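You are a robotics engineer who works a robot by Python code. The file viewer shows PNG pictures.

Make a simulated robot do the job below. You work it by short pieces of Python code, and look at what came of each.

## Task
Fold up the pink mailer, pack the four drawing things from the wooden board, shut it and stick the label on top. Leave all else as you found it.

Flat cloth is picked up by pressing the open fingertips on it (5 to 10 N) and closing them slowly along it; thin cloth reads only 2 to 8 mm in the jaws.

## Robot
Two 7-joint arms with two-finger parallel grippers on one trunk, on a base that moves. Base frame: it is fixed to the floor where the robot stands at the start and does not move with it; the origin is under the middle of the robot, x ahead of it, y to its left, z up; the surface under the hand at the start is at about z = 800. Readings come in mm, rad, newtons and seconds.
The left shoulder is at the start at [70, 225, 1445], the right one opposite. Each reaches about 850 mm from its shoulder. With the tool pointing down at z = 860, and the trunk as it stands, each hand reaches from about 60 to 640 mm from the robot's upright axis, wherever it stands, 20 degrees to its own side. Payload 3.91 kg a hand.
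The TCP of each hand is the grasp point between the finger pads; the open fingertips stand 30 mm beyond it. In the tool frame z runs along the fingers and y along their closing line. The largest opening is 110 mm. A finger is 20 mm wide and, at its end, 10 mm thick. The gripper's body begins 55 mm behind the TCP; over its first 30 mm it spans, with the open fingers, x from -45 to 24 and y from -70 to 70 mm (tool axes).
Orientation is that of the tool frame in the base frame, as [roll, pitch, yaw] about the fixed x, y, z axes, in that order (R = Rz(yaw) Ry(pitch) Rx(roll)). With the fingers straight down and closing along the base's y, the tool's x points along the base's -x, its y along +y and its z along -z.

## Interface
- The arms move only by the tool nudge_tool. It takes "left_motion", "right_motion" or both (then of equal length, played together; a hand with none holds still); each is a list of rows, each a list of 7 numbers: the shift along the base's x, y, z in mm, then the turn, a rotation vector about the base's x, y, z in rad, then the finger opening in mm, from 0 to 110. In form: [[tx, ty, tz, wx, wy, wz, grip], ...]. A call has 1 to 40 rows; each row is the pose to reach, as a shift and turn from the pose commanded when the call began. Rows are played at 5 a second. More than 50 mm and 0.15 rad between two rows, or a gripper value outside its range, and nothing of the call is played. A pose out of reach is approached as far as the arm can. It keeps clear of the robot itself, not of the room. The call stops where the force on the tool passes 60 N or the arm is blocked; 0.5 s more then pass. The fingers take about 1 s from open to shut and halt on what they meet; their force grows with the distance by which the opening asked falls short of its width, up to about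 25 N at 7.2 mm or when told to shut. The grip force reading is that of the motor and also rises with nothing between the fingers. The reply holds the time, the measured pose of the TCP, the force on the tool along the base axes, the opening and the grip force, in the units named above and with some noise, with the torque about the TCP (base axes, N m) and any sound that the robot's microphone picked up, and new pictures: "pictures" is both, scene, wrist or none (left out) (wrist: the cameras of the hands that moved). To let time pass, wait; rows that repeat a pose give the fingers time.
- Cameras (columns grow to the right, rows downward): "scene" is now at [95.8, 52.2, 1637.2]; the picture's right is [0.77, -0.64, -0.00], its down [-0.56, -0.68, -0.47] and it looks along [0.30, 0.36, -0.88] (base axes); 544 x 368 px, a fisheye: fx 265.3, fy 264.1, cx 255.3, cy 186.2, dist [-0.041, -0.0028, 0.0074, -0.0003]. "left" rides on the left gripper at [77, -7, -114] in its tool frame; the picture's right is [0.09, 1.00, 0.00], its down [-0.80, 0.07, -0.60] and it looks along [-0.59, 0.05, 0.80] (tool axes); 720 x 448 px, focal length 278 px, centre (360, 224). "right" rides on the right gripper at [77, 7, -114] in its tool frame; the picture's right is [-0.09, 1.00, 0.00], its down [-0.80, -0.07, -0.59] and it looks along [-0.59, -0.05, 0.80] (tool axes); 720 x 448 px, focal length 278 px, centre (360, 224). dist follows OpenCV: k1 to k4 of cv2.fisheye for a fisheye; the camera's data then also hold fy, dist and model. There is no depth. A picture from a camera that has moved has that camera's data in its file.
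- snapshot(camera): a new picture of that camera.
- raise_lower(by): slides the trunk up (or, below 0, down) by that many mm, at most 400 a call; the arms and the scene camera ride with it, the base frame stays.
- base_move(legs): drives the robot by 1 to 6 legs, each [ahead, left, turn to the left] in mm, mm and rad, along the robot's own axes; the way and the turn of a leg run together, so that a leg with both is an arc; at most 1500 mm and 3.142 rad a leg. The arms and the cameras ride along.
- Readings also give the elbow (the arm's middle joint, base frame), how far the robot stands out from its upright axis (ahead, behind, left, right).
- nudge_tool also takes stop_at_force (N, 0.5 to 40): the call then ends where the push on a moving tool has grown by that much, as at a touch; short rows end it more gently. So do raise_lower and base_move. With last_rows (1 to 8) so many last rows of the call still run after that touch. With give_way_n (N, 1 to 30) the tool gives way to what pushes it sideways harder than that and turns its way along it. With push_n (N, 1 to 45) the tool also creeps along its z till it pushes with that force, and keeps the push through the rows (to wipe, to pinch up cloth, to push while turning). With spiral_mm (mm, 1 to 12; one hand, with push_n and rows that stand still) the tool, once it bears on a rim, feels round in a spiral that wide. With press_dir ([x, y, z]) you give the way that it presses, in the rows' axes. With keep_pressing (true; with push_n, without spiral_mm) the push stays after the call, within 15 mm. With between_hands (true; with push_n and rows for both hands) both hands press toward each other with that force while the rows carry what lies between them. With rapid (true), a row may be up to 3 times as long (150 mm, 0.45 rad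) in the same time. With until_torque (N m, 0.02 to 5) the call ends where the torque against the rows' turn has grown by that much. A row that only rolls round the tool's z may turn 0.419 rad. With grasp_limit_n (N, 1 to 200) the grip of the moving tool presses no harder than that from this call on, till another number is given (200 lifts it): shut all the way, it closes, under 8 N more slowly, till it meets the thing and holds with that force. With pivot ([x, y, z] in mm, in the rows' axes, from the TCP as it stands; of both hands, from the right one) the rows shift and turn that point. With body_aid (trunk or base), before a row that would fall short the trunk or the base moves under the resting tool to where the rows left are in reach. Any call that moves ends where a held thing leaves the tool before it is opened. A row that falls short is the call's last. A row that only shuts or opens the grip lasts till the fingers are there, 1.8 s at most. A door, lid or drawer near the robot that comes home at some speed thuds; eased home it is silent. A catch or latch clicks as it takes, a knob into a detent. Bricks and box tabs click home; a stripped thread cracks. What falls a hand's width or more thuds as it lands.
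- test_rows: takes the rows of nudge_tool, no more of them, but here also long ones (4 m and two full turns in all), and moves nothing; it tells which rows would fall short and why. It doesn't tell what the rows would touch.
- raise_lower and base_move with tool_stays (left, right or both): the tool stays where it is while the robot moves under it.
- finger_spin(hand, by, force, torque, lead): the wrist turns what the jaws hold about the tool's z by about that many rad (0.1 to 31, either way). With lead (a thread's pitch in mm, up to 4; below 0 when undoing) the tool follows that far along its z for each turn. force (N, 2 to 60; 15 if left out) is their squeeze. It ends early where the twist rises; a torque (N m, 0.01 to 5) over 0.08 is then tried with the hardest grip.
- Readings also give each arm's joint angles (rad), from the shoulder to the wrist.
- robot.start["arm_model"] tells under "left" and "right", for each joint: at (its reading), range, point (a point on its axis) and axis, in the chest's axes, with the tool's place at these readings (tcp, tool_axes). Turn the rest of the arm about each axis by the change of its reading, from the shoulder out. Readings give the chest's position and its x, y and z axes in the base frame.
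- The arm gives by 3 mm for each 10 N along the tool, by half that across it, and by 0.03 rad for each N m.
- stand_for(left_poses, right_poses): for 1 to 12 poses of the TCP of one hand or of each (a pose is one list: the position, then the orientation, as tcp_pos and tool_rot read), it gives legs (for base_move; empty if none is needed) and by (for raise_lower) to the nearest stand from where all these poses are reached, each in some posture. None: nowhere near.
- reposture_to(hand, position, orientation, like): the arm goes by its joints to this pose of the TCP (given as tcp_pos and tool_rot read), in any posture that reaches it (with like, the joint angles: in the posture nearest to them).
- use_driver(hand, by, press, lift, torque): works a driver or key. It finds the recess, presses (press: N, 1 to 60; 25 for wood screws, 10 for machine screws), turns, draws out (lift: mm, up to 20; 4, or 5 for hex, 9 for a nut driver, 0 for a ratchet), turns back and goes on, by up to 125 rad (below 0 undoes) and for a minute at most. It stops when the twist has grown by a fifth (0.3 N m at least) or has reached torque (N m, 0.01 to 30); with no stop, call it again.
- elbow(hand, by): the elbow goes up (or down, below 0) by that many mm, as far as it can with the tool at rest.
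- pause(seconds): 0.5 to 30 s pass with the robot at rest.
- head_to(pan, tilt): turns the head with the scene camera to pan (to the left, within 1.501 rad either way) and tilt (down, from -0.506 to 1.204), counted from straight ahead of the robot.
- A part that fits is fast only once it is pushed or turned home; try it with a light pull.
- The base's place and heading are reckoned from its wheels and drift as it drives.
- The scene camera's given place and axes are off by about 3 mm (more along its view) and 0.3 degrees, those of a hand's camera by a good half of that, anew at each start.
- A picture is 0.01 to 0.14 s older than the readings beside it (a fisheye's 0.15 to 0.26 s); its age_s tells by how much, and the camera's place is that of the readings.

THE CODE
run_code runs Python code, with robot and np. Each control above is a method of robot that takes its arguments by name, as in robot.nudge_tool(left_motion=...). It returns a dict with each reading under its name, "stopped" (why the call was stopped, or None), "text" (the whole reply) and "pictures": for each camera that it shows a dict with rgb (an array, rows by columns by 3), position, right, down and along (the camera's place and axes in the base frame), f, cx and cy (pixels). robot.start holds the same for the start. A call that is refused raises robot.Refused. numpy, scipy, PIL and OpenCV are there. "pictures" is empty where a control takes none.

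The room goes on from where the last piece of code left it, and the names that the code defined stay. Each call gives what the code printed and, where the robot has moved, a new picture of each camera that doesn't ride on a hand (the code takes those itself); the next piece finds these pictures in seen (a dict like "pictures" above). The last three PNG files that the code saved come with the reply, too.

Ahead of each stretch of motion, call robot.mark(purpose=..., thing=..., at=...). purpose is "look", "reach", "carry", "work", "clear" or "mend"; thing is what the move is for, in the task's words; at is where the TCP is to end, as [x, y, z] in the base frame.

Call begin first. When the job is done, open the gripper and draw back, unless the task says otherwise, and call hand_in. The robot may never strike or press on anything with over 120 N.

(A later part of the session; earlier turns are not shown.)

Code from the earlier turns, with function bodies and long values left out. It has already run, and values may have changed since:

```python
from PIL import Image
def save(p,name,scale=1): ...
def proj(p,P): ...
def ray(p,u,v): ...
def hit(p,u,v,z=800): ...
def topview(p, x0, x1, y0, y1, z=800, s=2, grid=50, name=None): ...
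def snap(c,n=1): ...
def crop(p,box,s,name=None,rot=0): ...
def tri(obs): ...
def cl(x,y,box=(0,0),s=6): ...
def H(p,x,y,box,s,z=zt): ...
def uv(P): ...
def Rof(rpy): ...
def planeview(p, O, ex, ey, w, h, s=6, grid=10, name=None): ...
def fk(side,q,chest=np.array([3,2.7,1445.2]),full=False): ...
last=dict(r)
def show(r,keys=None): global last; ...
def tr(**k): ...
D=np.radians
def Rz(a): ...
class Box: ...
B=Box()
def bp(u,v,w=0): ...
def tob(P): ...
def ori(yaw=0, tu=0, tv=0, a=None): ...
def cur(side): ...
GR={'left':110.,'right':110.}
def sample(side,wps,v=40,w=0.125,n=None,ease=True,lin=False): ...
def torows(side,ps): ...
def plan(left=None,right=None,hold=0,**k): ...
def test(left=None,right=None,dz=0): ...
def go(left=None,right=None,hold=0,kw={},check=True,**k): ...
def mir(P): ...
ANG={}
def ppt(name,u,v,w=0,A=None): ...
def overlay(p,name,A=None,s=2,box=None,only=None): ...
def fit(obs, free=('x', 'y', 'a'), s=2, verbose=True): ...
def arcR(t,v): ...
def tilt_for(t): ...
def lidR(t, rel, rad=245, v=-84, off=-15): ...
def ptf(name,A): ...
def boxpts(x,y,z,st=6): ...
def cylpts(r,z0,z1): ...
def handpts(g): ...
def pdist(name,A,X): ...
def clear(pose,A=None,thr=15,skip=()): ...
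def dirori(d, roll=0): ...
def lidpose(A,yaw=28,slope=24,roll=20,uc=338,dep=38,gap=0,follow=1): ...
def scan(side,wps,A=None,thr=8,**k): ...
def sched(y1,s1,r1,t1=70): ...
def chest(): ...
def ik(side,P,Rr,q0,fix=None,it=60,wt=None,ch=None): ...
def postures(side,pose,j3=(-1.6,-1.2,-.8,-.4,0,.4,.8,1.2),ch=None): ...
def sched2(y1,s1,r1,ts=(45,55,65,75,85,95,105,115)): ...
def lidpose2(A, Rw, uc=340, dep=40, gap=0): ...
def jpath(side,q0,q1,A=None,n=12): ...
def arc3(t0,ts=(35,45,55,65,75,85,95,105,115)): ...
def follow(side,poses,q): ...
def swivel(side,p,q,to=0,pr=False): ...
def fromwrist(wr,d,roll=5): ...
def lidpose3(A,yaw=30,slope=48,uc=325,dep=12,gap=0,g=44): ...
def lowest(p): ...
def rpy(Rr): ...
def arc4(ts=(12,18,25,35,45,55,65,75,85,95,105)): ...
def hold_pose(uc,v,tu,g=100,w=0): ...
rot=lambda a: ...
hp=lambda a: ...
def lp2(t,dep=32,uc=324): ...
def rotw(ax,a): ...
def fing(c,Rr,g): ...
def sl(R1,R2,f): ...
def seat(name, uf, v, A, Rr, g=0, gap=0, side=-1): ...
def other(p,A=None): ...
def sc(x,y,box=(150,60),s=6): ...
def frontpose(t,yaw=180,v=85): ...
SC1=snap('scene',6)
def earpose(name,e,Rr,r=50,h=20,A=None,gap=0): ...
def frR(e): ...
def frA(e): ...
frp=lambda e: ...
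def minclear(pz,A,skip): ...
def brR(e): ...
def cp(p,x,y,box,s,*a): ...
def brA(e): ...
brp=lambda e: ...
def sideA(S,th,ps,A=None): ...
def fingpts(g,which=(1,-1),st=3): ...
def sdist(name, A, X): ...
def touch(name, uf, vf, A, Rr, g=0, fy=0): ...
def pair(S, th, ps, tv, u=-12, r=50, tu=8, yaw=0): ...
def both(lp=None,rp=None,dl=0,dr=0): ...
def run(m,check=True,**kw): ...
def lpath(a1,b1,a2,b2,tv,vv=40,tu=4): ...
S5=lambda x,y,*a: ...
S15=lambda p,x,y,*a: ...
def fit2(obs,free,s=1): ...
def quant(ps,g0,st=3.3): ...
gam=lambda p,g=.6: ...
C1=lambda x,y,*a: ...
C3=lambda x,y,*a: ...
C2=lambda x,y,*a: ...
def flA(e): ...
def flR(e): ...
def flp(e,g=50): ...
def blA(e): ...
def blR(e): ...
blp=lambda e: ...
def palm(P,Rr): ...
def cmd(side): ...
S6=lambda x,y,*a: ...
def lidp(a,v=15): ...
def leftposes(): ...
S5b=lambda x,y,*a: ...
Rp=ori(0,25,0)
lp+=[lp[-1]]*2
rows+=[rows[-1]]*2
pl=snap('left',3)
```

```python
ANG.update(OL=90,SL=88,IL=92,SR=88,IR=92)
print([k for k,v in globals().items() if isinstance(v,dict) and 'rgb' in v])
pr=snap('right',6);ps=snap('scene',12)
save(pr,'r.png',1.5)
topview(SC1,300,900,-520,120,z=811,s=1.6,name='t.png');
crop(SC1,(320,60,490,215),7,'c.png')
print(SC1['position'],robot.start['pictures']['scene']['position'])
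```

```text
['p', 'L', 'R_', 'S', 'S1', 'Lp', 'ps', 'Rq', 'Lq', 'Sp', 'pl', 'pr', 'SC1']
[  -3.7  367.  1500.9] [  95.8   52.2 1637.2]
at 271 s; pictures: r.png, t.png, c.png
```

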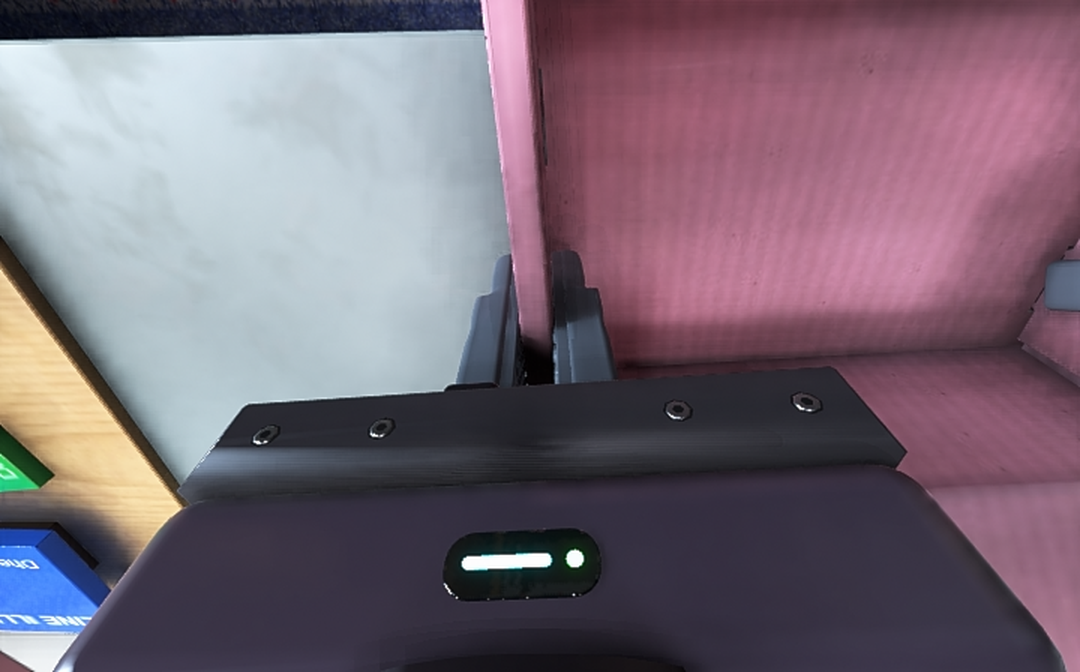

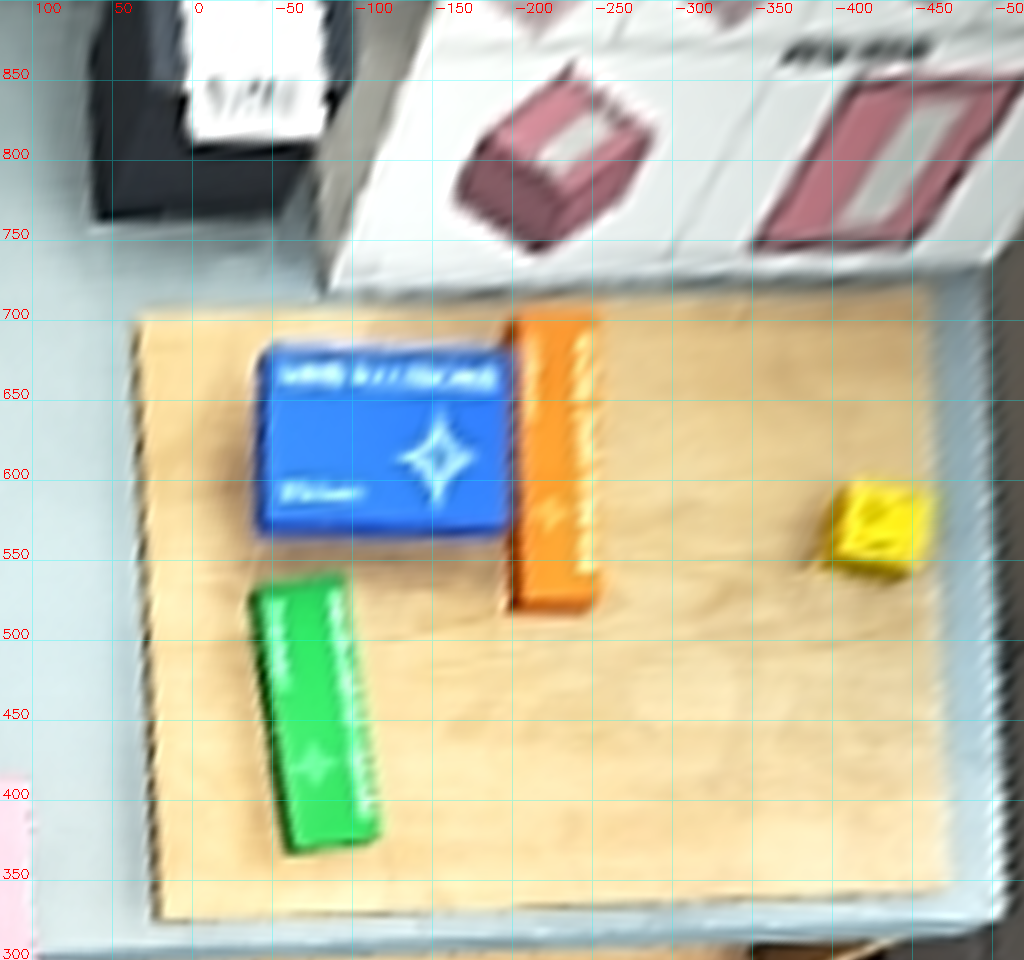

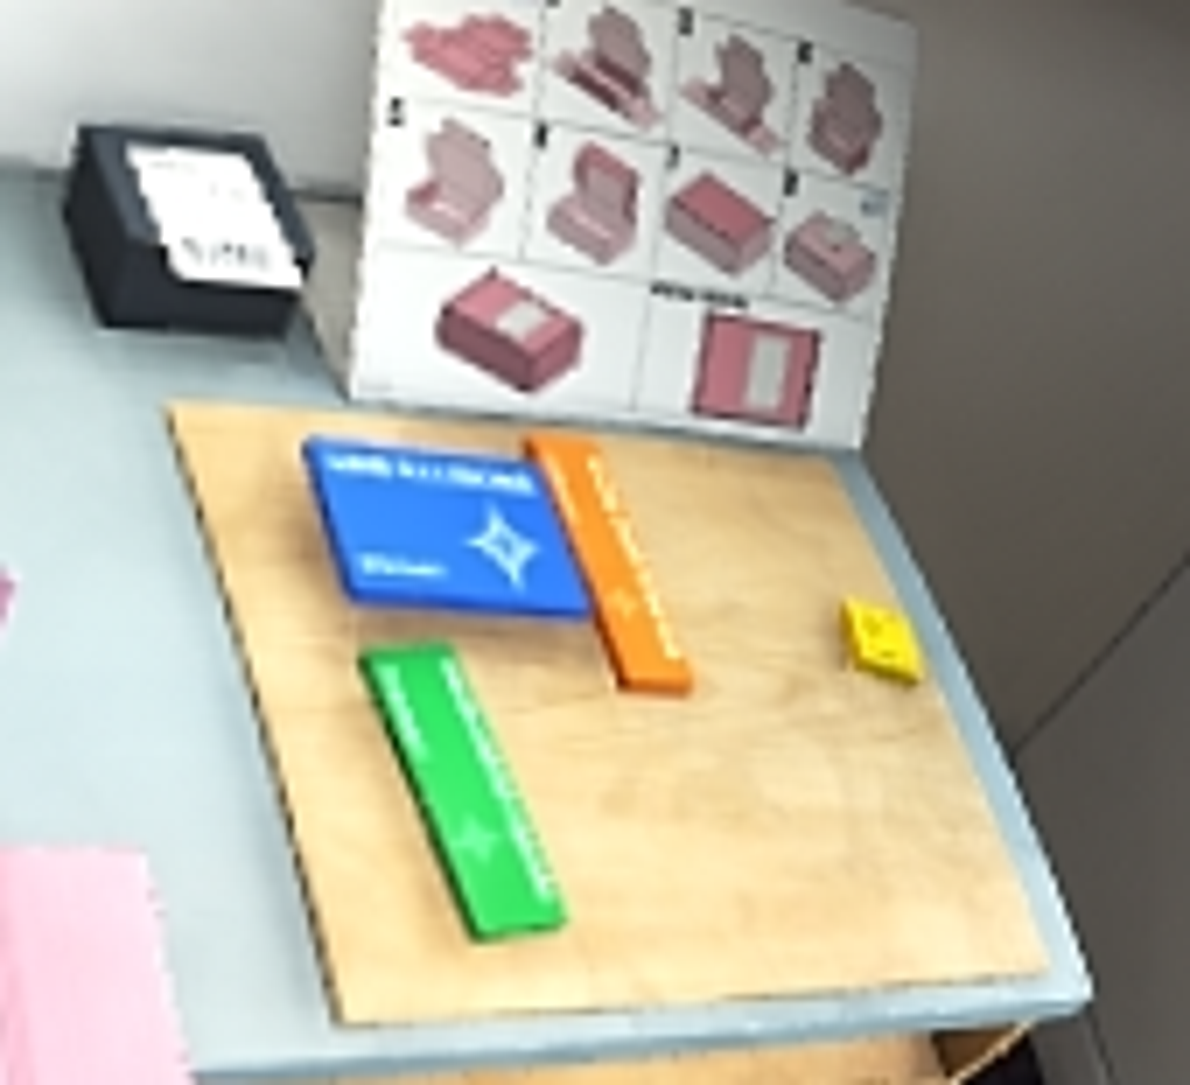

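```python
overlay(ps,'ov.png',s=6,box=(175,75,335,235))
def axes(n,A=None): return Rz(B.a)@ptf(n,ANG if A is None else A)[0]
def mkR(d,c):
    d=np.array(d,float);d/=np.linalg.norm(d);c=np.array(c,float);c=c-(c@d)*d;c/=np.linalg.norm(c);return np.c_[c,np.cross(d,c),d]
def tuckp(tau,lid=None,depth=30,g=0,gam_=0,r=42):
    A=dict(ANG,tuck=tau)
    if lid is not None: A['lid']=lid
    M=axes('tuck',A);d=-M[:,1]*np.cos(D(gam_))-M[:,0]*np.sin(D(gam_))
    return ppt('tuck',303.6+r,101-depth,-1.5,A),mkR(d,-M[:,0]),g
def flapp(S,dv,h,hA,gam_=20,s=88,cam=1):
    # B's pad face h above the lid's inner face, A's pad hA (negative: behind); tips dv outside the flap's crease
    sg=1 if S=='L' else -1;M=axes('lid');d=-sg*M[:,1]*np.cos(D(gam_))-M[:,0]*np.sin(D(gam_))
    return ppt('lid',152.3+s,sg*(107.5+dv),(h+hA)/2),mkR(d,cam*M[:,0]),h-hA
FP=[(50,-22,-22),(50,-2,-14),(44,16,-14),(28,36,-15),(6,50,-16),(-16,50,-16),(-32,39,-13),(-42,25,-9),(-46,12,-5),(-46,1,-3)]
ANG['lid']=-41
Bs=B.c.copy();B.c=Bs+[-75,0,0]
qL=last['left_joint angles']
pre=tuckp(0,depth=-95,g=30)
w0=[(bp(37+75,115,20),Rp,22),(bp(20+75,130,100),ori(0,22,-12),28),(bp(110,205,170),sl(ori(0,22,-12),pre[1],.5),30),pre]
w1=[tuckp(0,g=30)]+[tuckp(t) for t in (30,60,90,118)]+[tuckp(118,depth=-20,g=20)]
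w2=[flapp('L',85,-22,-22)]+[flapp('L',*f) for f in FP]
print(tob(pre[0]).round());print(test(left=w0+w1));print(test(left=[w0[1],pre,w1[2],w1[-1]]+w2))
allw=w0+w1+w2
for k in (4,5,9,11,15,21): print(k,np.round(follow('left',allw[:k],qL)[0],2),round(follow('left',allw[:k],qL)[1],3))
for cam in (-1,1): print('R',cam,test(right=[(bp(90,-150,110),ori(0,10,25),20),flapp('R',85,-22,-22,cam=cam)]+[flapp('R',*f,cam=cam) for f in FP]))
B.c=Bs
```

```text
[216. 196. 214.]
every row is in reach
left hand would fall short: row 5, 6, 7, 8, 9, 10, 11, 12, 13, 14, 15 (row 5: the arm would meet the robot's body; short by 15.0 mm and 0.768 rad; another posture of the arm reaches the last pose; with body_aid the robot looks for a place from which the rows are in reach)
4 [ 1.17  0.5  -1.65  0.34 -0.87  1.7   1.05] 0.0
5 [ 1.13  0.33 -1.32  0.34 -1.2   1.34  0.78] 0.0
9 [ 0.7   0.61 -0.78  1.03 -1.11  0.9  -1.13] 0.001
11 [ 1.16  0.54 -1.95  0.52 -0.44  1.62 -1.84] 0.0
15 [ 1.19  0.69 -1.79  0.91 -0.59  1.34 -1.88] 0.0
21 [ 1.15  0.55 -1.7   0.88 -0.57  1.22 -1.82] 0.0
R -1 right hand would fall short: row 2, 3, 4 (row 2: the arm is stretched; short by 10.0 mm and 0.122 rad; another posture of the arm reaches the last pose; with body_aid the robot looks for a place from which the rows are in reach)
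R 1 right hand would fall short: row 2, 3, 4, 5, 6, 7, 8, 9, 10, 11, 12 (row 2: joint 3, 7 at its end (1 is at the shoulder); short by 44.0 mm and 1.03 rad; another posture of the arm reaches the last pose; with body_aid the robot looks for a place from which the rows are in reach)
at 271 s; pictures: scene, ov.png
```

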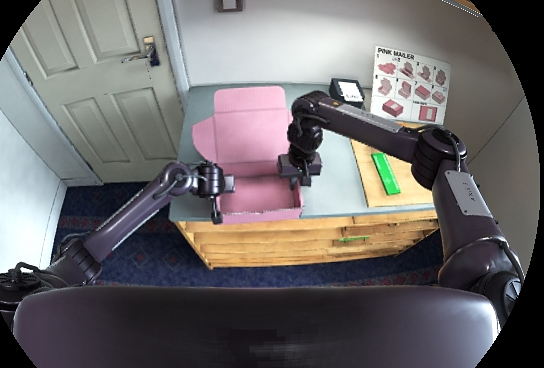

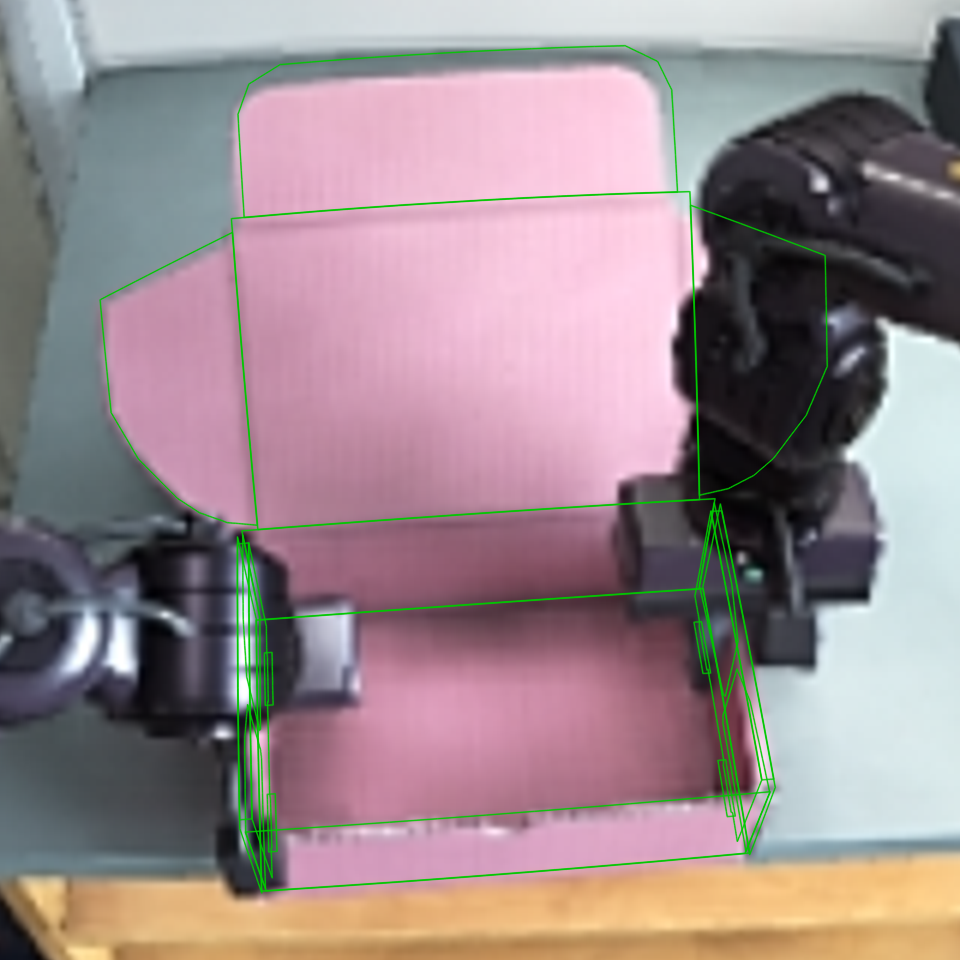

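```python
S6=lambda x,y,*a:(ps,175+x/6,75+y/6,*a)
obs=[S6(103,302,'DL',271,173),S6(232,234,'lid',303.6,107.5),S6(622,66,'tuck',375,-80),S6(272,86,'tuck',375,80),S6(668,205,'lid',303.6,-101),S6(262,903,'base',-77,119,-3),S6(748,857,'base',-77,-119,-3),S6(515,826,'F',-150,0),S6(480,517,'Bk',152.3,0),S6(255,528,'Bk',152.3,107.5),
(pr,1020/1.5,345/1.5,'base',76.3,109.5)]
fit2(obs,('x','y','a','lid','Bk'));print(tob(cur('right')[0]),tob(cur('left')[0]))
DX=110
Bs=B.c.copy();B.c=Bs+[-DX,0,0]
PR,RR=cur('right');print('R hold',tr(right_motion=[[-DX*k/4,0,0,0,0,0,0] for k in range(1,5)]))
pre=tuckp(0,depth=-95,g=30)
o1=ori(0,22,-12)
w0=[(bp(37+DX,115,20),Rp,22),(bp(20+DX,130,100),o1,28),(bp(150,205,180),sl(o1,pre[1],.5),30),pre]
w1=[tuckp(0,g=30)]+[tuckp(t) for t in (30,60,90,118,90,62)]+[tuckp(60,depth=-20,g=20)]
w2=[(flapp('L',88,20,20,s=130,cam=-1)[0],sl(tuckp(60)[1],flapp('L',0,0,0,cam=-1)[1],.6),0),flapp('L',85,-22,-22,cam=-1)]+[flapp('L',*f,cam=-1) for f in FP]
allw=w0+w1+w2;print(test(left=allw))
for k in (4,5,9,12,15,21): print(k,np.round(follow('left',allw[:k],qL)[0],2))
wr=[(PR+[-DX,0,0],RR,20),(bp(10,-135,105),ori(0,5,15),20),(bp(80,-205,120),sl(ori(0,5,15),flapp('R',0,0,0,cam=-1)[1],.55),5),flapp('R',85,-22,-22,cam=-1)]+[flapp('R',*f,cam=-1) for f in FP]
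print(test(right=wr))
for k in (1,4,5,14): print(k,np.round(follow('right',wr[:k],last['right_joint angles'])[0],2))
B.c=Bs
```

```text
{'x': 359.1, 'y': 366.2, 'a': 5.5, 'lid': -48.7, 'Bk': 86.5} err mm [1.3 1.4 3.4 2.3 1.8 1.1 1.9 1.4 1.  2.3 4.1]
[  13.95071811 -115.50999185   23.99168148] [ 42.64716286 114.26734335   5.63223456]
R hold every row is in reach
every row is in reach
4 [ 1.12  0.55 -1.62  0.41 -0.95  1.68  1.06]
5 [ 1.07  0.35 -1.23  0.37 -1.31  1.27  0.78]
9 [ 0.6   0.66 -0.74  1.14 -1.06  0.88 -0.96]
12 [ 0.8   0.6  -0.73  0.78 -1.44  0.92 -0.24]
15 [ 1.13  0.38 -2.03  0.37 -1.02  1.74  0.85]
21 [ 1.02  0.46 -1.31  0.64 -1.45  1.07  0.67]
right hand would fall short: row 4, 5 (row 4: the arm is stretched; short by 9.0 mm and 0.052 rad; another posture of the arm reaches the last pose; with body_aid the robot looks for a place from which the rows are in reach)
1 [ 1.15  0.55 -1.66  1.63 -1.33 -0.31  2.53]
4 [ 1.08  0.4  -1.99  0.33  0.    1.81  1.79]
5 [ 1.08  0.35 -1.98  0.33  0.    1.77  1.81]
14 [ 1.17  0.41 -1.99  0.73 -0.02  1.47  1.85]
at 271 s; pictures: scene
```

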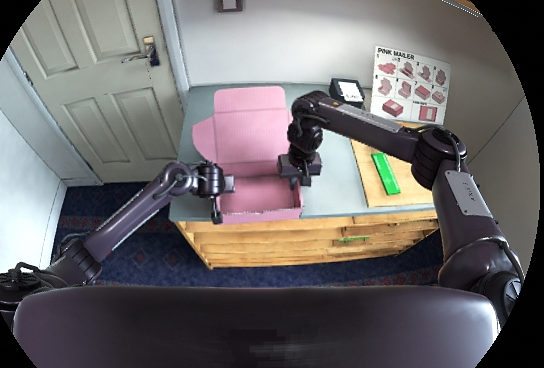

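```python
pre=tuckp(0,depth=-85,g=34);pre0=(pre[0]+[-DX,0,0],pre[1],34)
w0=[(bp(42,114.5,12),Rp,20,14),(bp(30,116,55),ori(0,24,-2),26),(bp(22,135,105),o1,30),(bp(60,185,165),sl(o1,pre[1],.5),34),pre0]
scan('left',w0,thr=8)
lp=sample('left',w0);m=both(lp);print(len(lp),tr(**m))
for tau in (0,60,90,105,118): print(tau,clear(tuckp(tau,depth=16),dict(ANG,tuck=tau),12,skip=('tuck',)))
```

```text
row 1 [ 44. 114.  -5.] {'fing-base': 0.0, 'fing-BL': 1.0, 'fing-OL': 0.0, 'fing-SL': 1.2, 'fing-IL': 1.5, 'body-FL': 0.3, 'body-OL': 1.1, 'body-SL': 0.0, 'body-IL': 0.0}
  row 2 [ 42. 115.  12.] {'fing-base': 8.0, 'fing-BL': 6.7, 'fing-OL': 4.5, 'fing-SL': 7.1, 'fing-IL': 4.8, 'body-OL': 3.6, 'body-SL': 1.0, 'body-IL': 3.4}
  row 3 [ 32. 116.  48.] {'fing-IL': 5.6}
  row 4 [ 24. 125.  86.] {'fing-SL': 5.9}
17 every row is in reach
0 {}
60 {}
90 {}
105 {'body-DL': 0.0}
118 {'body-DL': 0.0}
at 271 s; pictures: scene
```

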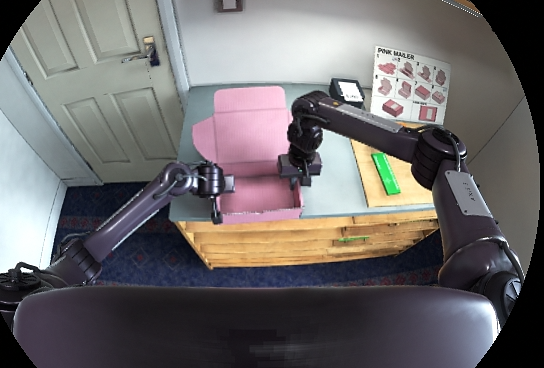

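```python
PC,RC=cmd('left')
def pre_rows(side,rows,wps,**k):
    # sample wps as if the hand began at the last of the given poses
    global cmd
    c0=cmd;g0=GR[side];cmd=lambda s:(rows[-1][0],rows[-1][1]);GR[side]=rows[-1][2]
    try: out=sample(side,wps,**k)
    finally: cmd=c0;GR[side]=g0
    return list(rows)+out
lp=pre_rows('left',[(PC+[0,0,5],RC,22),(PC+[0,0,10],RC,22),(PC+[0,0,14],RC,22)],w0[1:])
robot.mark(purpose='reach',thing='tuck flap of the pink mailer',at=list(map(float,pre[0]-30*pre[1][:,2])))
r=run(both(lp))
if r and not last['stopped']:
    r=robot.base_move(legs=[[DX,0,0]],tool_stays='right');show(r);print(r['robot x, y, heading'] if 'robot x, y, heading' in r else '')
    print(tob(cur('left')[0]),tob(cur('right')[0]))
    pl=snap('left',3);ps=snap('scene',6);overlay(pl,'l.png',s=1.5);overlay(ps,'ov.png',s=4,box=(140,75,380,300))
```

```text
rows 18
t 275.6 stopped: None
left [460.0, 603.7, 997.2] [-1.569, 0.667, -3.05] F [0.2, 0.4, 0.6] T [0.0, -0.01, 0.01] open 33.4 0.1 q [1.107, 0.606, -1.532, 0.529, -1.061, 1.578, 0.967] elb [177.6, 746.0, 1195.7]
right [387.0, 253.1, 857.2] [-3.136, -0.071, -3.029] F [-2.0, 0.1, 7.4] T [0.04, -0.33, -0.03] open 9.1 24.3 q [1.232, 0.377, -1.662, 1.192, -1.307, -0.171, 2.271] elb [221.3, 52.4, 1217.1]
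  > left joints allow a turn about the tool's z of: [5.411, -1.222]
  tip left [123.  196.7 193.9]
t 278.5 stopped: None
left [571.7, 603.9, 997.4] [-1.567, 0.667, -3.051] F [1.3, 0.2, 0.4] T [0.01, 0.02, 0.04] open 33.4 0.0 q [1.108, 0.604, -1.534, 0.527, -1.058, 1.58, 0.97] elb [288.1, 748.8, 1197.8]
right [386.8, 253.3, 857.2] [-3.138, -0.069, -3.029] F [-1.3, -0.6, 8.1] T [0.05, -0.3, -0.01] open 9.1 23.4 q [1.133, 0.576, -1.641, 1.676, -1.335, -0.342, 2.538] elb [302.0, -2.9, 1197.1]
[-8.6, 372.0, 0.008]
[234.11024164 186.22678779 194.18948085] [  14.64682427 -115.19687364   23.97157982]
at 279 s; pictures: scene, l.png, ov.png
```

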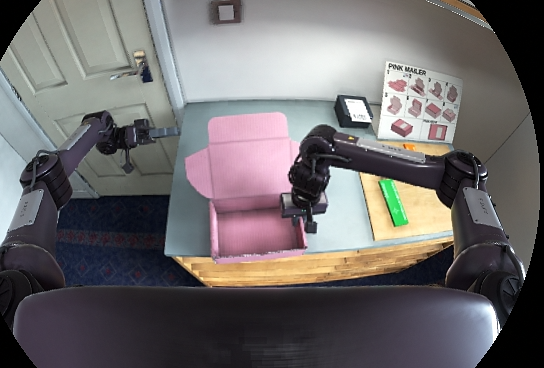

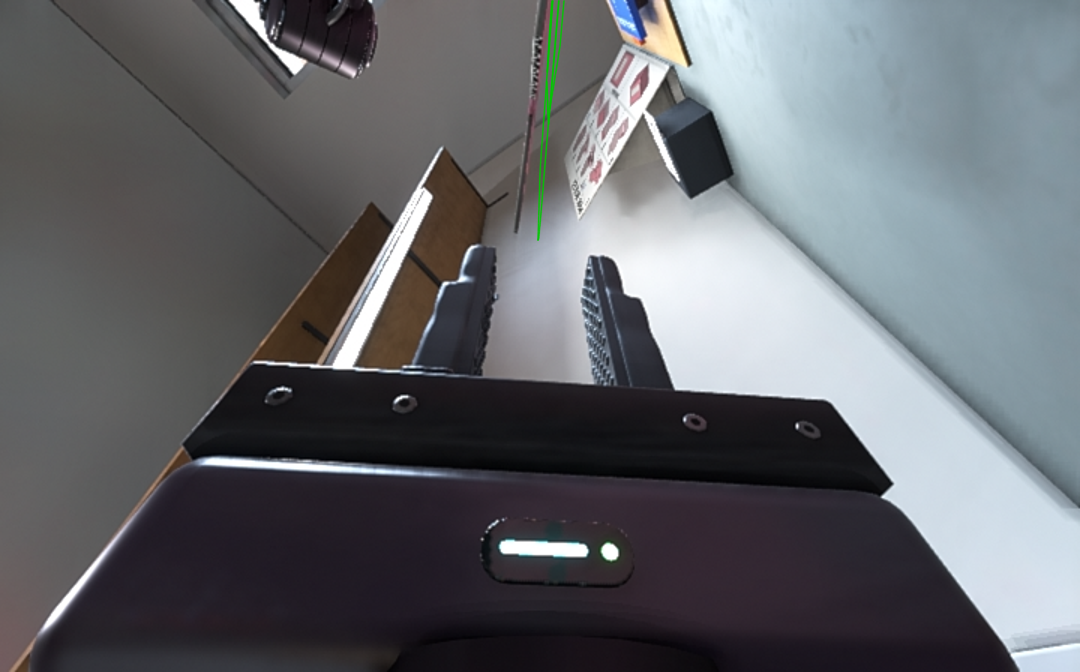

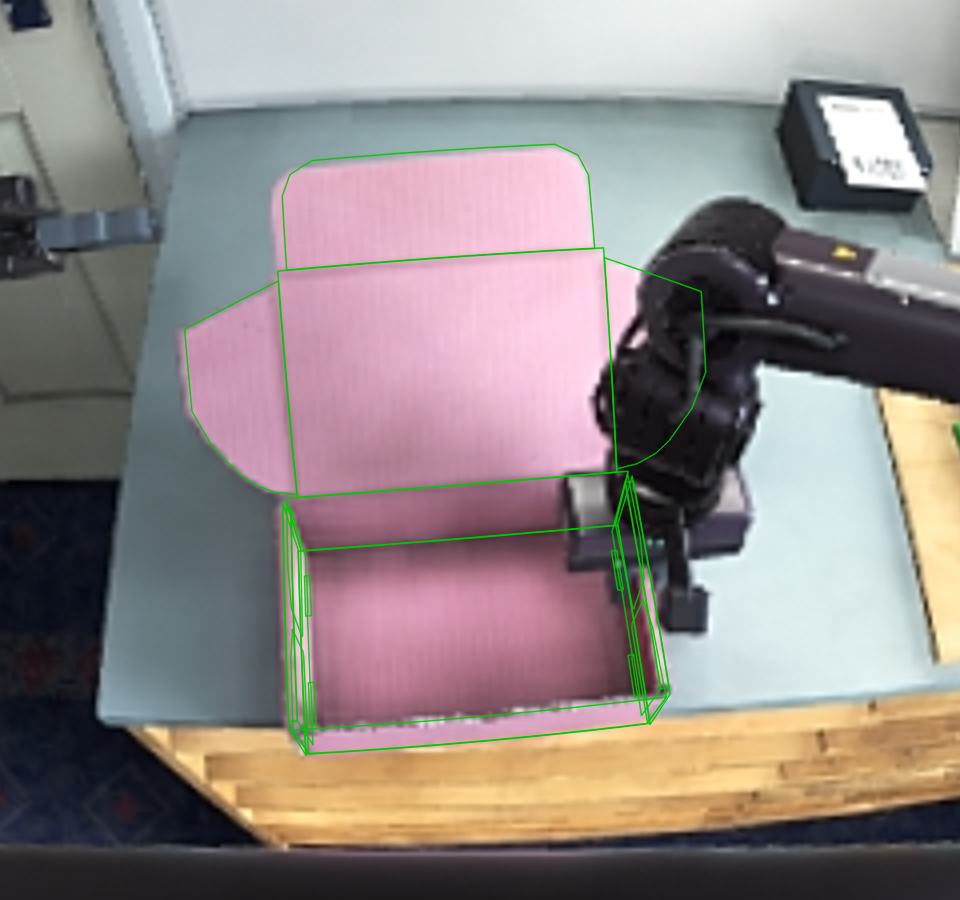

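```python
S4=lambda x,y,*a:(ps,140+x/4,75+y/4,*a)
obs=[S15(pl,516,232,'tuck',375,-80,-1.5),S4(180,330,'DL',271,173),S4(273,272,'lid',303.6,107.5),S4(553,147,'tuck',375,-80),S4(303,163,'tuck',375,80),S4(303,754,'base',-77,119,-3),S4(650,722,'base',-77,-119,-3),S4(294,498,'Bk',152.3,107.5),S4(303,551,'base',76.3,109.5)]
fit2(obs,('x','y','a','lid'))
overlay(pl,'l.png',s=4,box=(290,0,430,200),only=['lid','tuck','DL']);print(tob(cur('right')[0]))
```

```text
{'x': 361.7, 'y': 367.9, 'a': 6.5, 'lid': -47.6} err mm [54.9  0.9  1.2  3.4  1.3  0.6  1.3  0.5  1. ]
[   9.81210898 -116.84248246   23.97157982]
at 279 s; pictures: l.png
```

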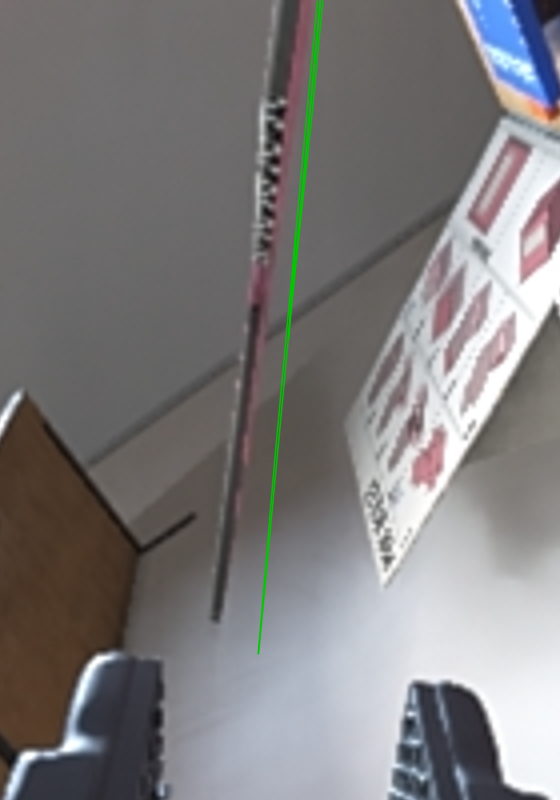

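```python
obs[0]=S15(pl,516,232,'tuck',372,88,-1.5)
obs+=[S15(pl,537,38,'DL',271,173,-1.5),S15(pl,533,99,'DL',297,107.5,-1.5)]
fit2(obs,('x','y','a','lid','tuck'))
overlay(pl,'l.png',s=4,box=(290,0,430,200),only=['lid','tuck','DL']);print(tob(cur('right')[0]))
w=[tuckp(ANG['tuck'],depth=-30,g=30),tuckp(ANG['tuck'],depth=15,g=24)+(20,)]
print([tob(x[0]).round() for x in w],tob(cur('left')[0]).round())
print(test(left=[x[:3] for x in w]+[tuckp(t,depth=15) for t in (30,60,90,116)]))
```

```text
{'x': 357.0, 'y': 367.6, 'a': 5.6, 'lid': -45.3, 'tuck': 0.7} err mm [3.3 1.1 0.7 1.2 1.3 1.9 2.  1.  1.6 0.6 1.7]
[  16.31764611 -116.8128275    23.97157982]
[array([227., 131., 202.]), array([227.,  86., 202.])] [237. 184. 194.]
every row is in reach
at 279 s; pictures: scene, l.png
```

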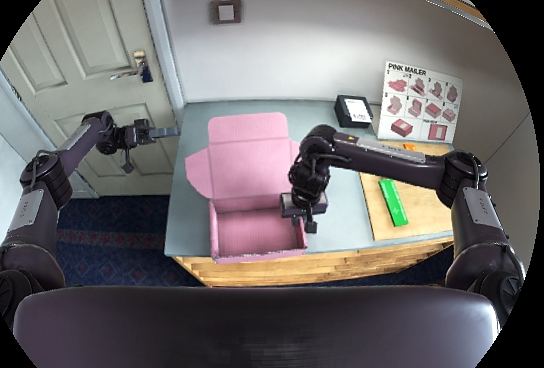

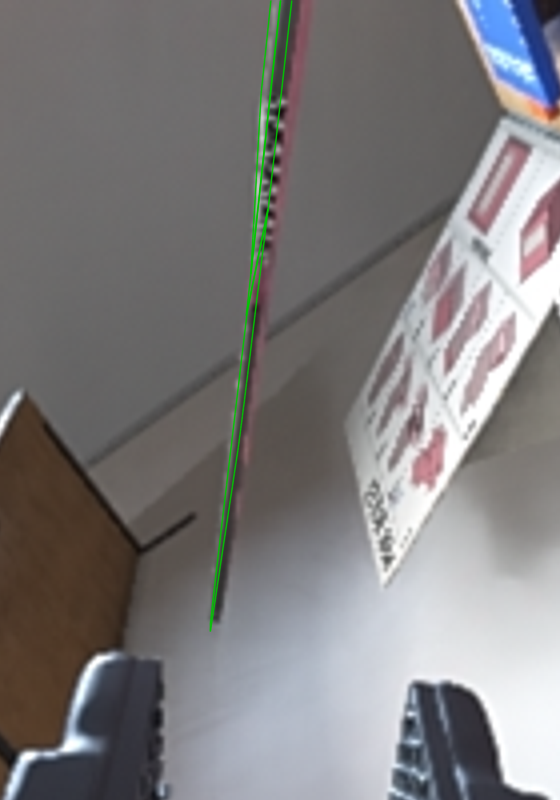

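```python
ANG['tuck']=0
w=[tuckp(0,depth=-30,g=30),tuckp(0,depth=16,g=24)+(20,)]
lp=sample('left',w);P_,R_t,_=lp[-1];lp+=[(P_,R_t,0)]*3
robot.mark(purpose='work',thing='tuck flap of the pink mailer',at=list(map(float,tuckp(116,depth=16)[0]-30*R_t[:,2])))
r=run(both(lp),pictures='wrist');overlay(r['pictures']['left'],'l0.png',s=1.5)
print(last['left_opening'])
if 1<last['left_opening']<5:
    r=run(both([tuckp(t,depth=16) for t in np.r_[4,np.arange(11,61,7.5)]]))
    if r and np.linalg.norm(last['left_contact_force'])<12:
        r=run(both([tuckp(t,depth=16) for t in np.r_[np.arange(63.5,113,7.5),116]]),pictures='wrist')
    A=dict(ANG,tuck=116);overlay(snap('left',2),'l.png',A=A,s=1.5);overlay(snap('scene',4),'ov.png',A=A,s=4,box=(140,75,380,300))
```

```text
rows 8
t 281.6 stopped: None
left [571.9, 503.6, 1006.2] [-1.569, 0.719, -3.038] F [0.0, -0.7, 0.1] T [0.03, -0.06, 0.18] open 2.0 24.9 q [0.852, 0.585, -0.897, 0.838, -1.173, 1.005, 0.951] elb [262.1, 748.4, 1150.2]
right [387.0, 253.7, 857.3] [-3.139, -0.071, -3.026] F [0.0, 0.8, 0.4] T [0.05, -0.05, 0.02] open 9.1 23.6 q [1.134, 0.576, -1.639, 1.681, -1.337, -0.34, 2.539] elb [299.2, -1.3, 1196.4]
  > left joints allow a turn about the tool's z of: [6.109, -2.269]
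  tip left [227.3  84.2 202.9]
2.0
rows 8
t 283.6 stopped: None
left [534.4, 501.3, 1022.1] [1.635, 1.456, 0.167] F [0.0, -3.0, 1.7] T [0.11, 0.3, 0.17] open 2.3 25.0 q [0.693, 0.778, -0.881, 1.239, -0.845, 0.962, 0.309] elb [210.5, 792.6, 1145.1]
right [388.2, 254.6, 858.5] [-3.139, -0.07, -3.028] F [-0.6, 3.5, 2.0] T [0.02, -0.02, 0.1] open 9.1 24.2 q [1.134, 0.576, -1.639, 1.677, -1.337, -0.34, 2.538] elb [299.2, -1.3, 1196.4]
  > left joints allow a turn about the tool's z of: [4.887, -3.142]
  tip left [189.8  85.6 218.6]
rows 8
t 285.5 stopped: None
left [501.0, 496.1, 995.8] [1.574, 0.397, 0.104] F [-1.9, -2.9, 2.3] T [-0.01, 0.21, 0.31] open 1.9 25.0 q [0.668, 0.895, -1.096, 1.382, -0.463, 1.002, -0.552] elb [188.5, 816.8, 1154.6]
right [388.3, 254.5, 858.3] [-3.139, -0.069, -3.03] F [0.6, 2.8, 2.1] T [0.08, -0.03, -0.04] open 9.1 24.3 q [1.133, 0.576, -1.639, 1.677, -1.337, -0.34, 2.539] elb [299.2, -1.3, 1196.4]
  > left joints allow a turn about the tool's z of: [3.665, -4.189]
  tip left [156.   83.7 192.4]
at 285 s; pictures: scene, l0.png, l.png, ov.png
```

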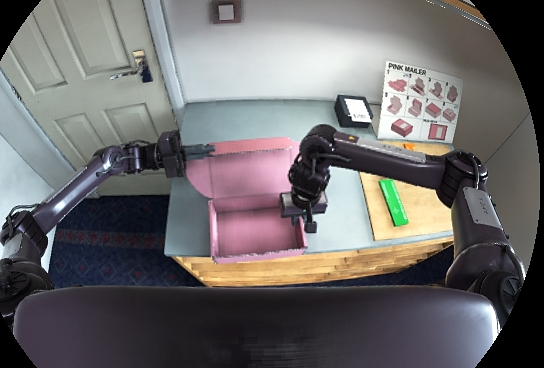

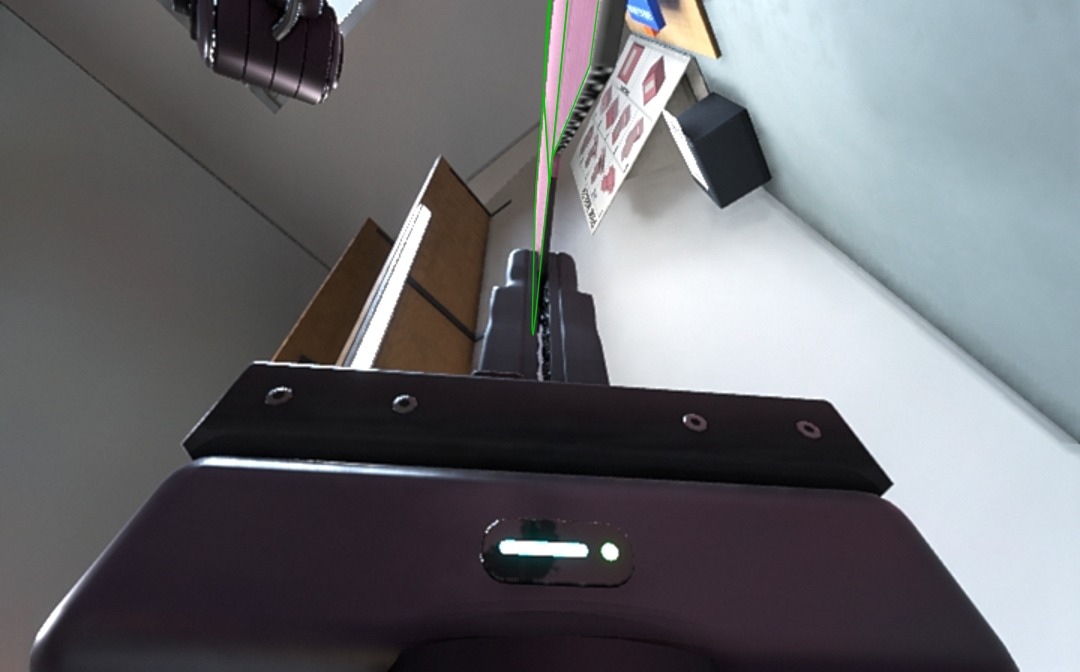

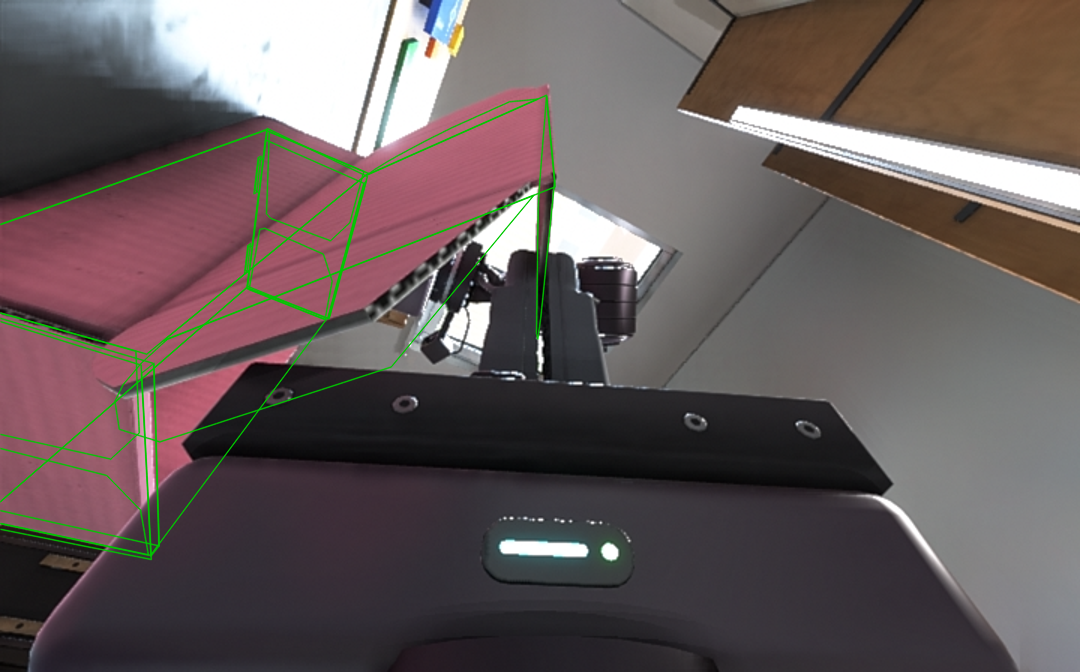

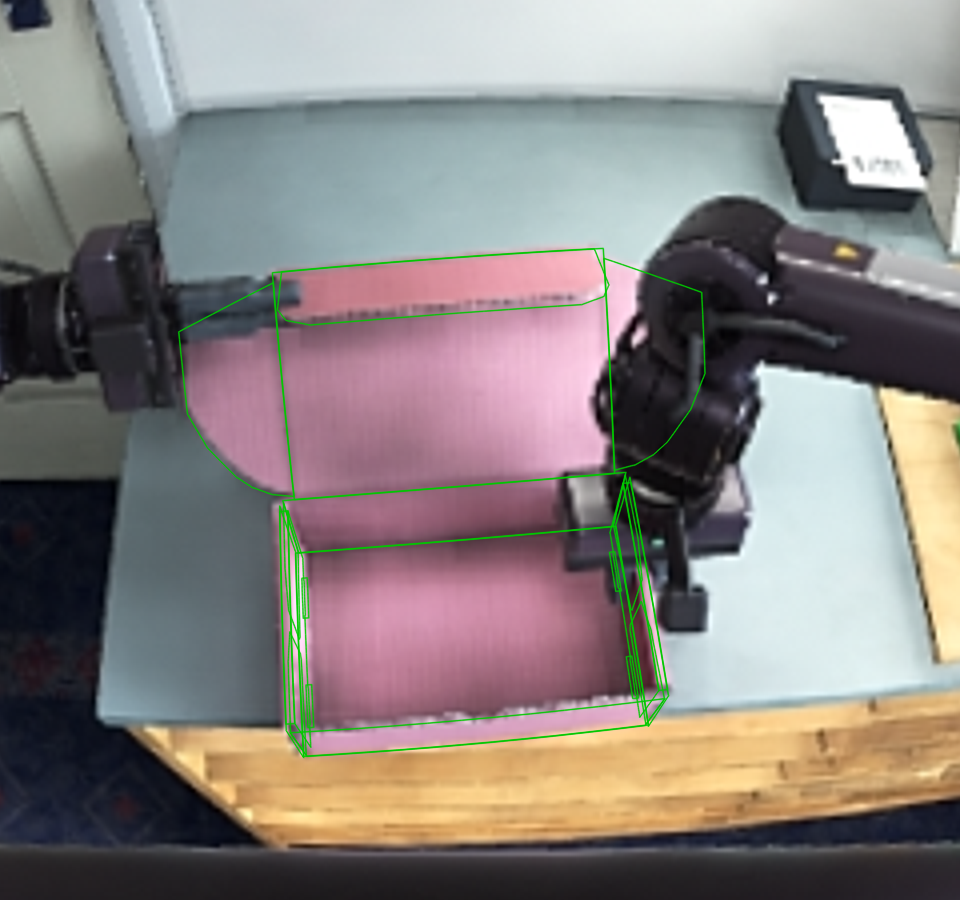

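```python
G0=0
rows=[tuckp(t,depth=16) for t in np.arange(110,57,-7.5)]
Pe,Re,_=rows[-1];rows+=[(Pe,Re,22)]*2
f0=flapp('L',50,-22,-22,gam_=G0,cam=-1)
w=[tuckp(56,depth=-25,g=22)+(25,),(flapp('L',92,25,25,s=135,gam_=G0,cam=-1)[0],sl(Re,f0[1],.55),8),flapp('L',88,-24,-24,s=95,gam_=G0,cam=-1),f0+(20,)]
lp=pre_rows('left',rows,w)
A=dict(ANG,tuck=52)
for i,x in enumerate(lp[len(rows):]):
    c=clear(x,A,10)
    if c: print(i,tob(x[0]).round(),c)
print(len(lp),tr(**both(lp)),np.round(follow('left',lp,last['left_joint angles'])[0],2))
for f,e in zip(FP,(0,12,33,60,87,111,132,152,169,178)):
    x=flapp('L',*f,gam_=G0,cam=-1);print(e,tob(x[0]).round(),x[2],clear(x,dict(A,DL=e),12))
print(tr(**both(lp+[flapp('L',*f,gam_=G0,cam=-1) for f in FP[1:]])))
```

```text
0 [191.  97. 217.] {'fing-tuck': 5.8}
13 [162. 157. 117.] {'fing-DL': 9.5}
24 every row is in reach [ 0.83  0.65 -1.25  0.69 -1.16  1.34  0.71]
0 [162. 158. 117.] 0 {'fing-DL': 9.5}
12 [152. 157. 128.] 12 {'fing-DL': 0.1}
33 [147. 151. 135.] 30 {'fing-DL': 0.0}
60 [140. 136. 142.] 51 {'fing-DL': 0.0}
87 [136. 113. 147.] 66 {'fing-DL': 0.4}
111 [136.  91. 147.] 66 {'fing-DL': 0.5}
132 [139.  76. 144.] 52 {'fing-lid': 10.5, 'fing-DL': 0.0}
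152 [142.  66. 140.] 34 {'fing-lid': 6.5, 'fing-DL': 0.0}
169 [145.  62. 136.] 17 {'fing-lid': 2.5, 'fing-DL': 0.5}
178 [148.  61. 133.] 4 {'fing-lid': 0.5, 'fing-DL': 0.0}
every row is in reach
at 285 s; pictures: scene
```

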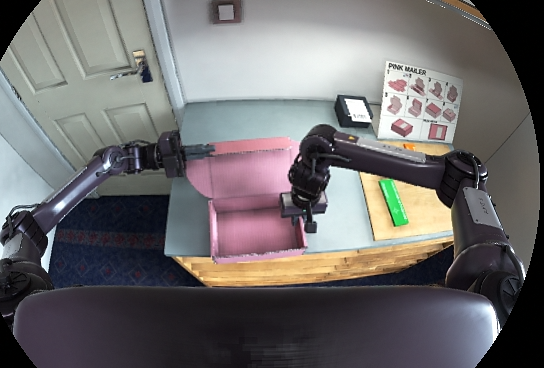

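```python
robot.mark(purpose='reach',thing='left dust flap of the pink mailer',at=list(map(float,f0[0]-30*f0[1][:,2])))
r=run(both(lp),pictures='wrist')
ANG['tuck']=52;pl=r['pictures']['left'];ps=snap('scene',4)
overlay(pl,'l.png',s=1.5);overlay(ps,'ov.png',s=4,box=(140,75,380,300))
```

```text
rows 24
t 291.0 stopped: None
left [499.3, 570.8, 921.7] [-1.56, 0.729, -3.037] F [-0.5, 0.3, 0.8] T [0.01, -0.01, 0.01] open 0.0 18.0 q [0.805, 0.667, -1.21, 0.719, -1.173, 1.325, 0.689] elb [242.0, 766.4, 1141.8]
right [388.3, 254.2, 858.0] [-3.138, -0.069, -3.028] F [-0.5, 0.0, -0.6] T [0.09, -0.04, 0.04] open 9.1 23.9 q [1.133, 0.576, -1.639, 1.679, -1.337, -0.342, 2.538] elb [299.2, -1.3, 1196.4]
  > left joints allow a turn about the tool's z of: [5.934, -1.745]
  tip left [161.5 158.2 118.6]
at 291 s; pictures: scene, l.png, ov.png
```

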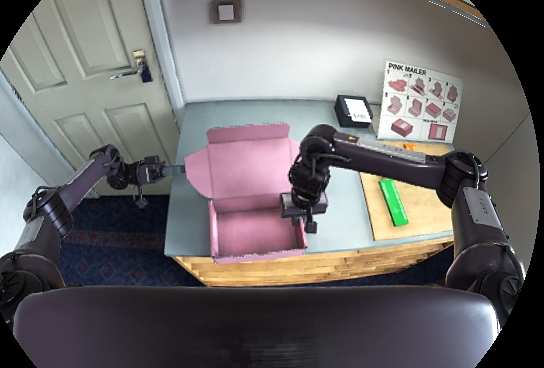

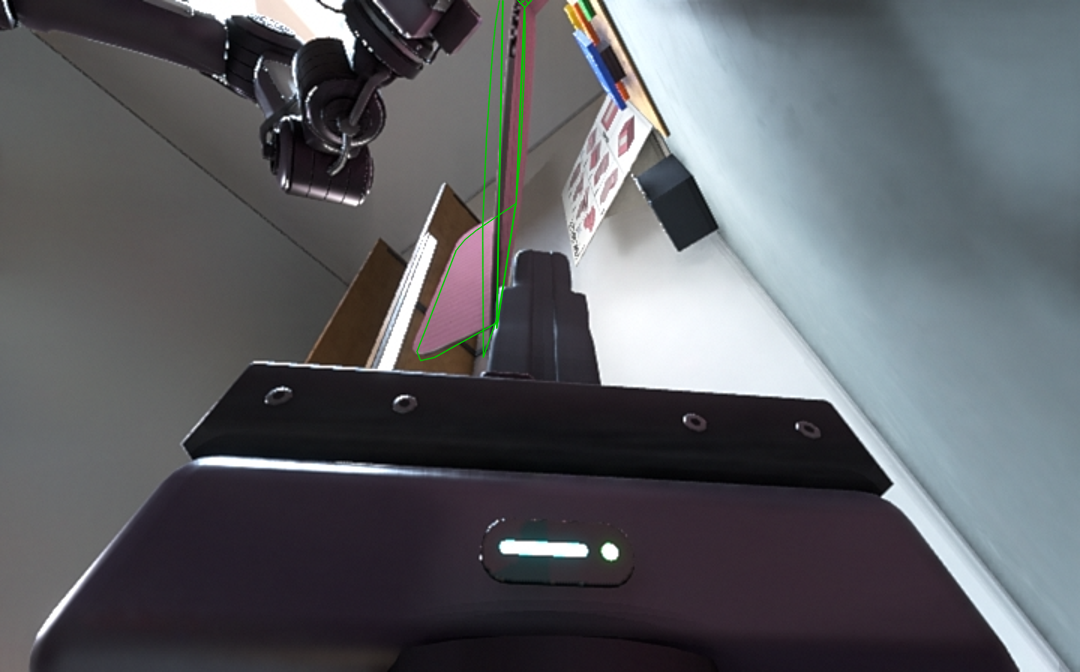

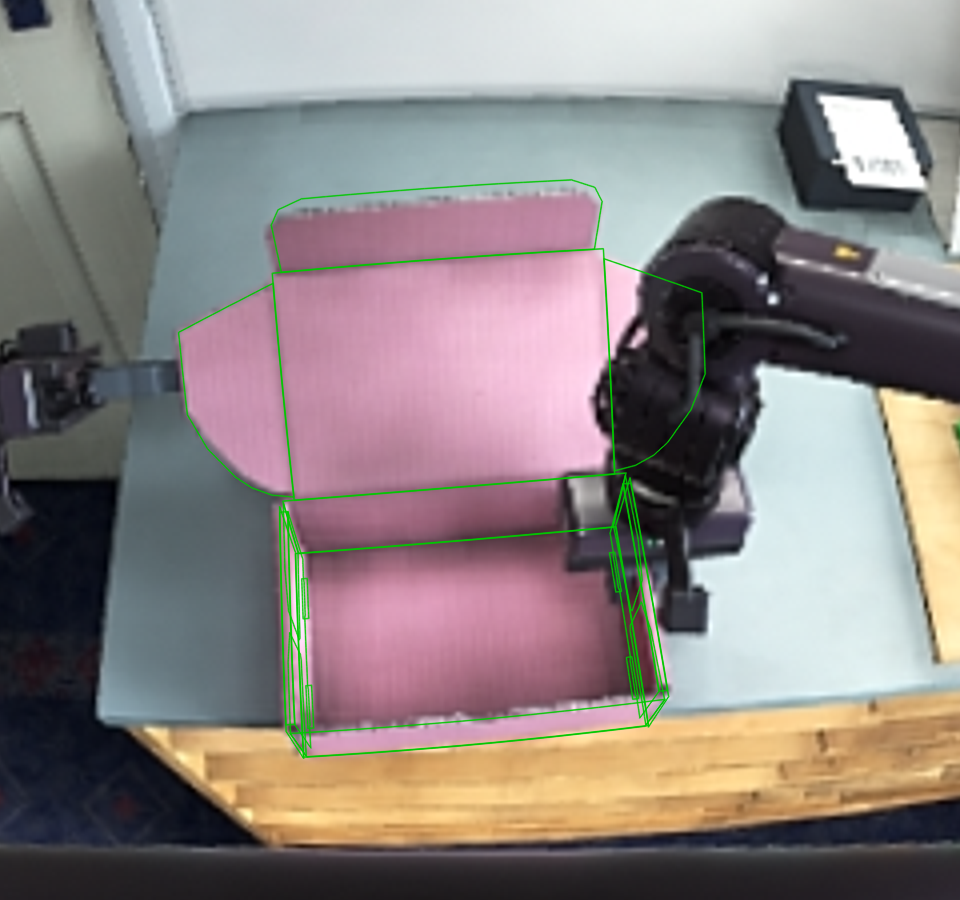

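```python
ANG['tuck']=58;ANG['lid']=-46.3
fl=lambda f:flapp('L',*f,gam_=G0,cam=-1)
robot.mark(purpose='work',thing='left dust flap of the pink mailer',at=list(map(float,fl(FP[-1])[0]-30*f0[1][:,2])))
lp=sample('left',[fl(f) for f in FP[1:5]],n=10,ease=False)
r=run(both(lp),pictures='wrist')
pl=r['pictures']['left'];overlay(pl,'l.png',A=dict(ANG,DL=87),s=1.5);overlay(snap('scene',4),'ov.png',A=dict(ANG,DL=87),s=4,box=(140,75,380,300))
```

```text
rows 10
t 294.0 stopped: None
left [480.7, 524.6, 946.4] [-1.571, 0.696, -3.034] F [0.7, 1.3, -0.7] T [0.0, 0.01, 0.0] open 65.8 0.0 q [0.501, 0.705, -0.707, 1.087, -1.173, 0.941, 0.867] elb [183.6, 778.8, 1109.1]
right [387.6, 254.2, 858.1] [-3.139, -0.071, -3.022] F [-1.2, -1.4, 0.3] T [0.05, 0.01, 0.14] open 9.1 24.3 q [1.131, 0.574, -1.642, 1.672, -1.332, -0.342, 2.529] elb [301.5, -3.3, 1197.5]
  > left joints allow a turn about the tool's z of: [5.76, -2.269]
  tip left [138.8 114.1 143.1]
at 294 s; pictures: scene, l.png, ov.png
```

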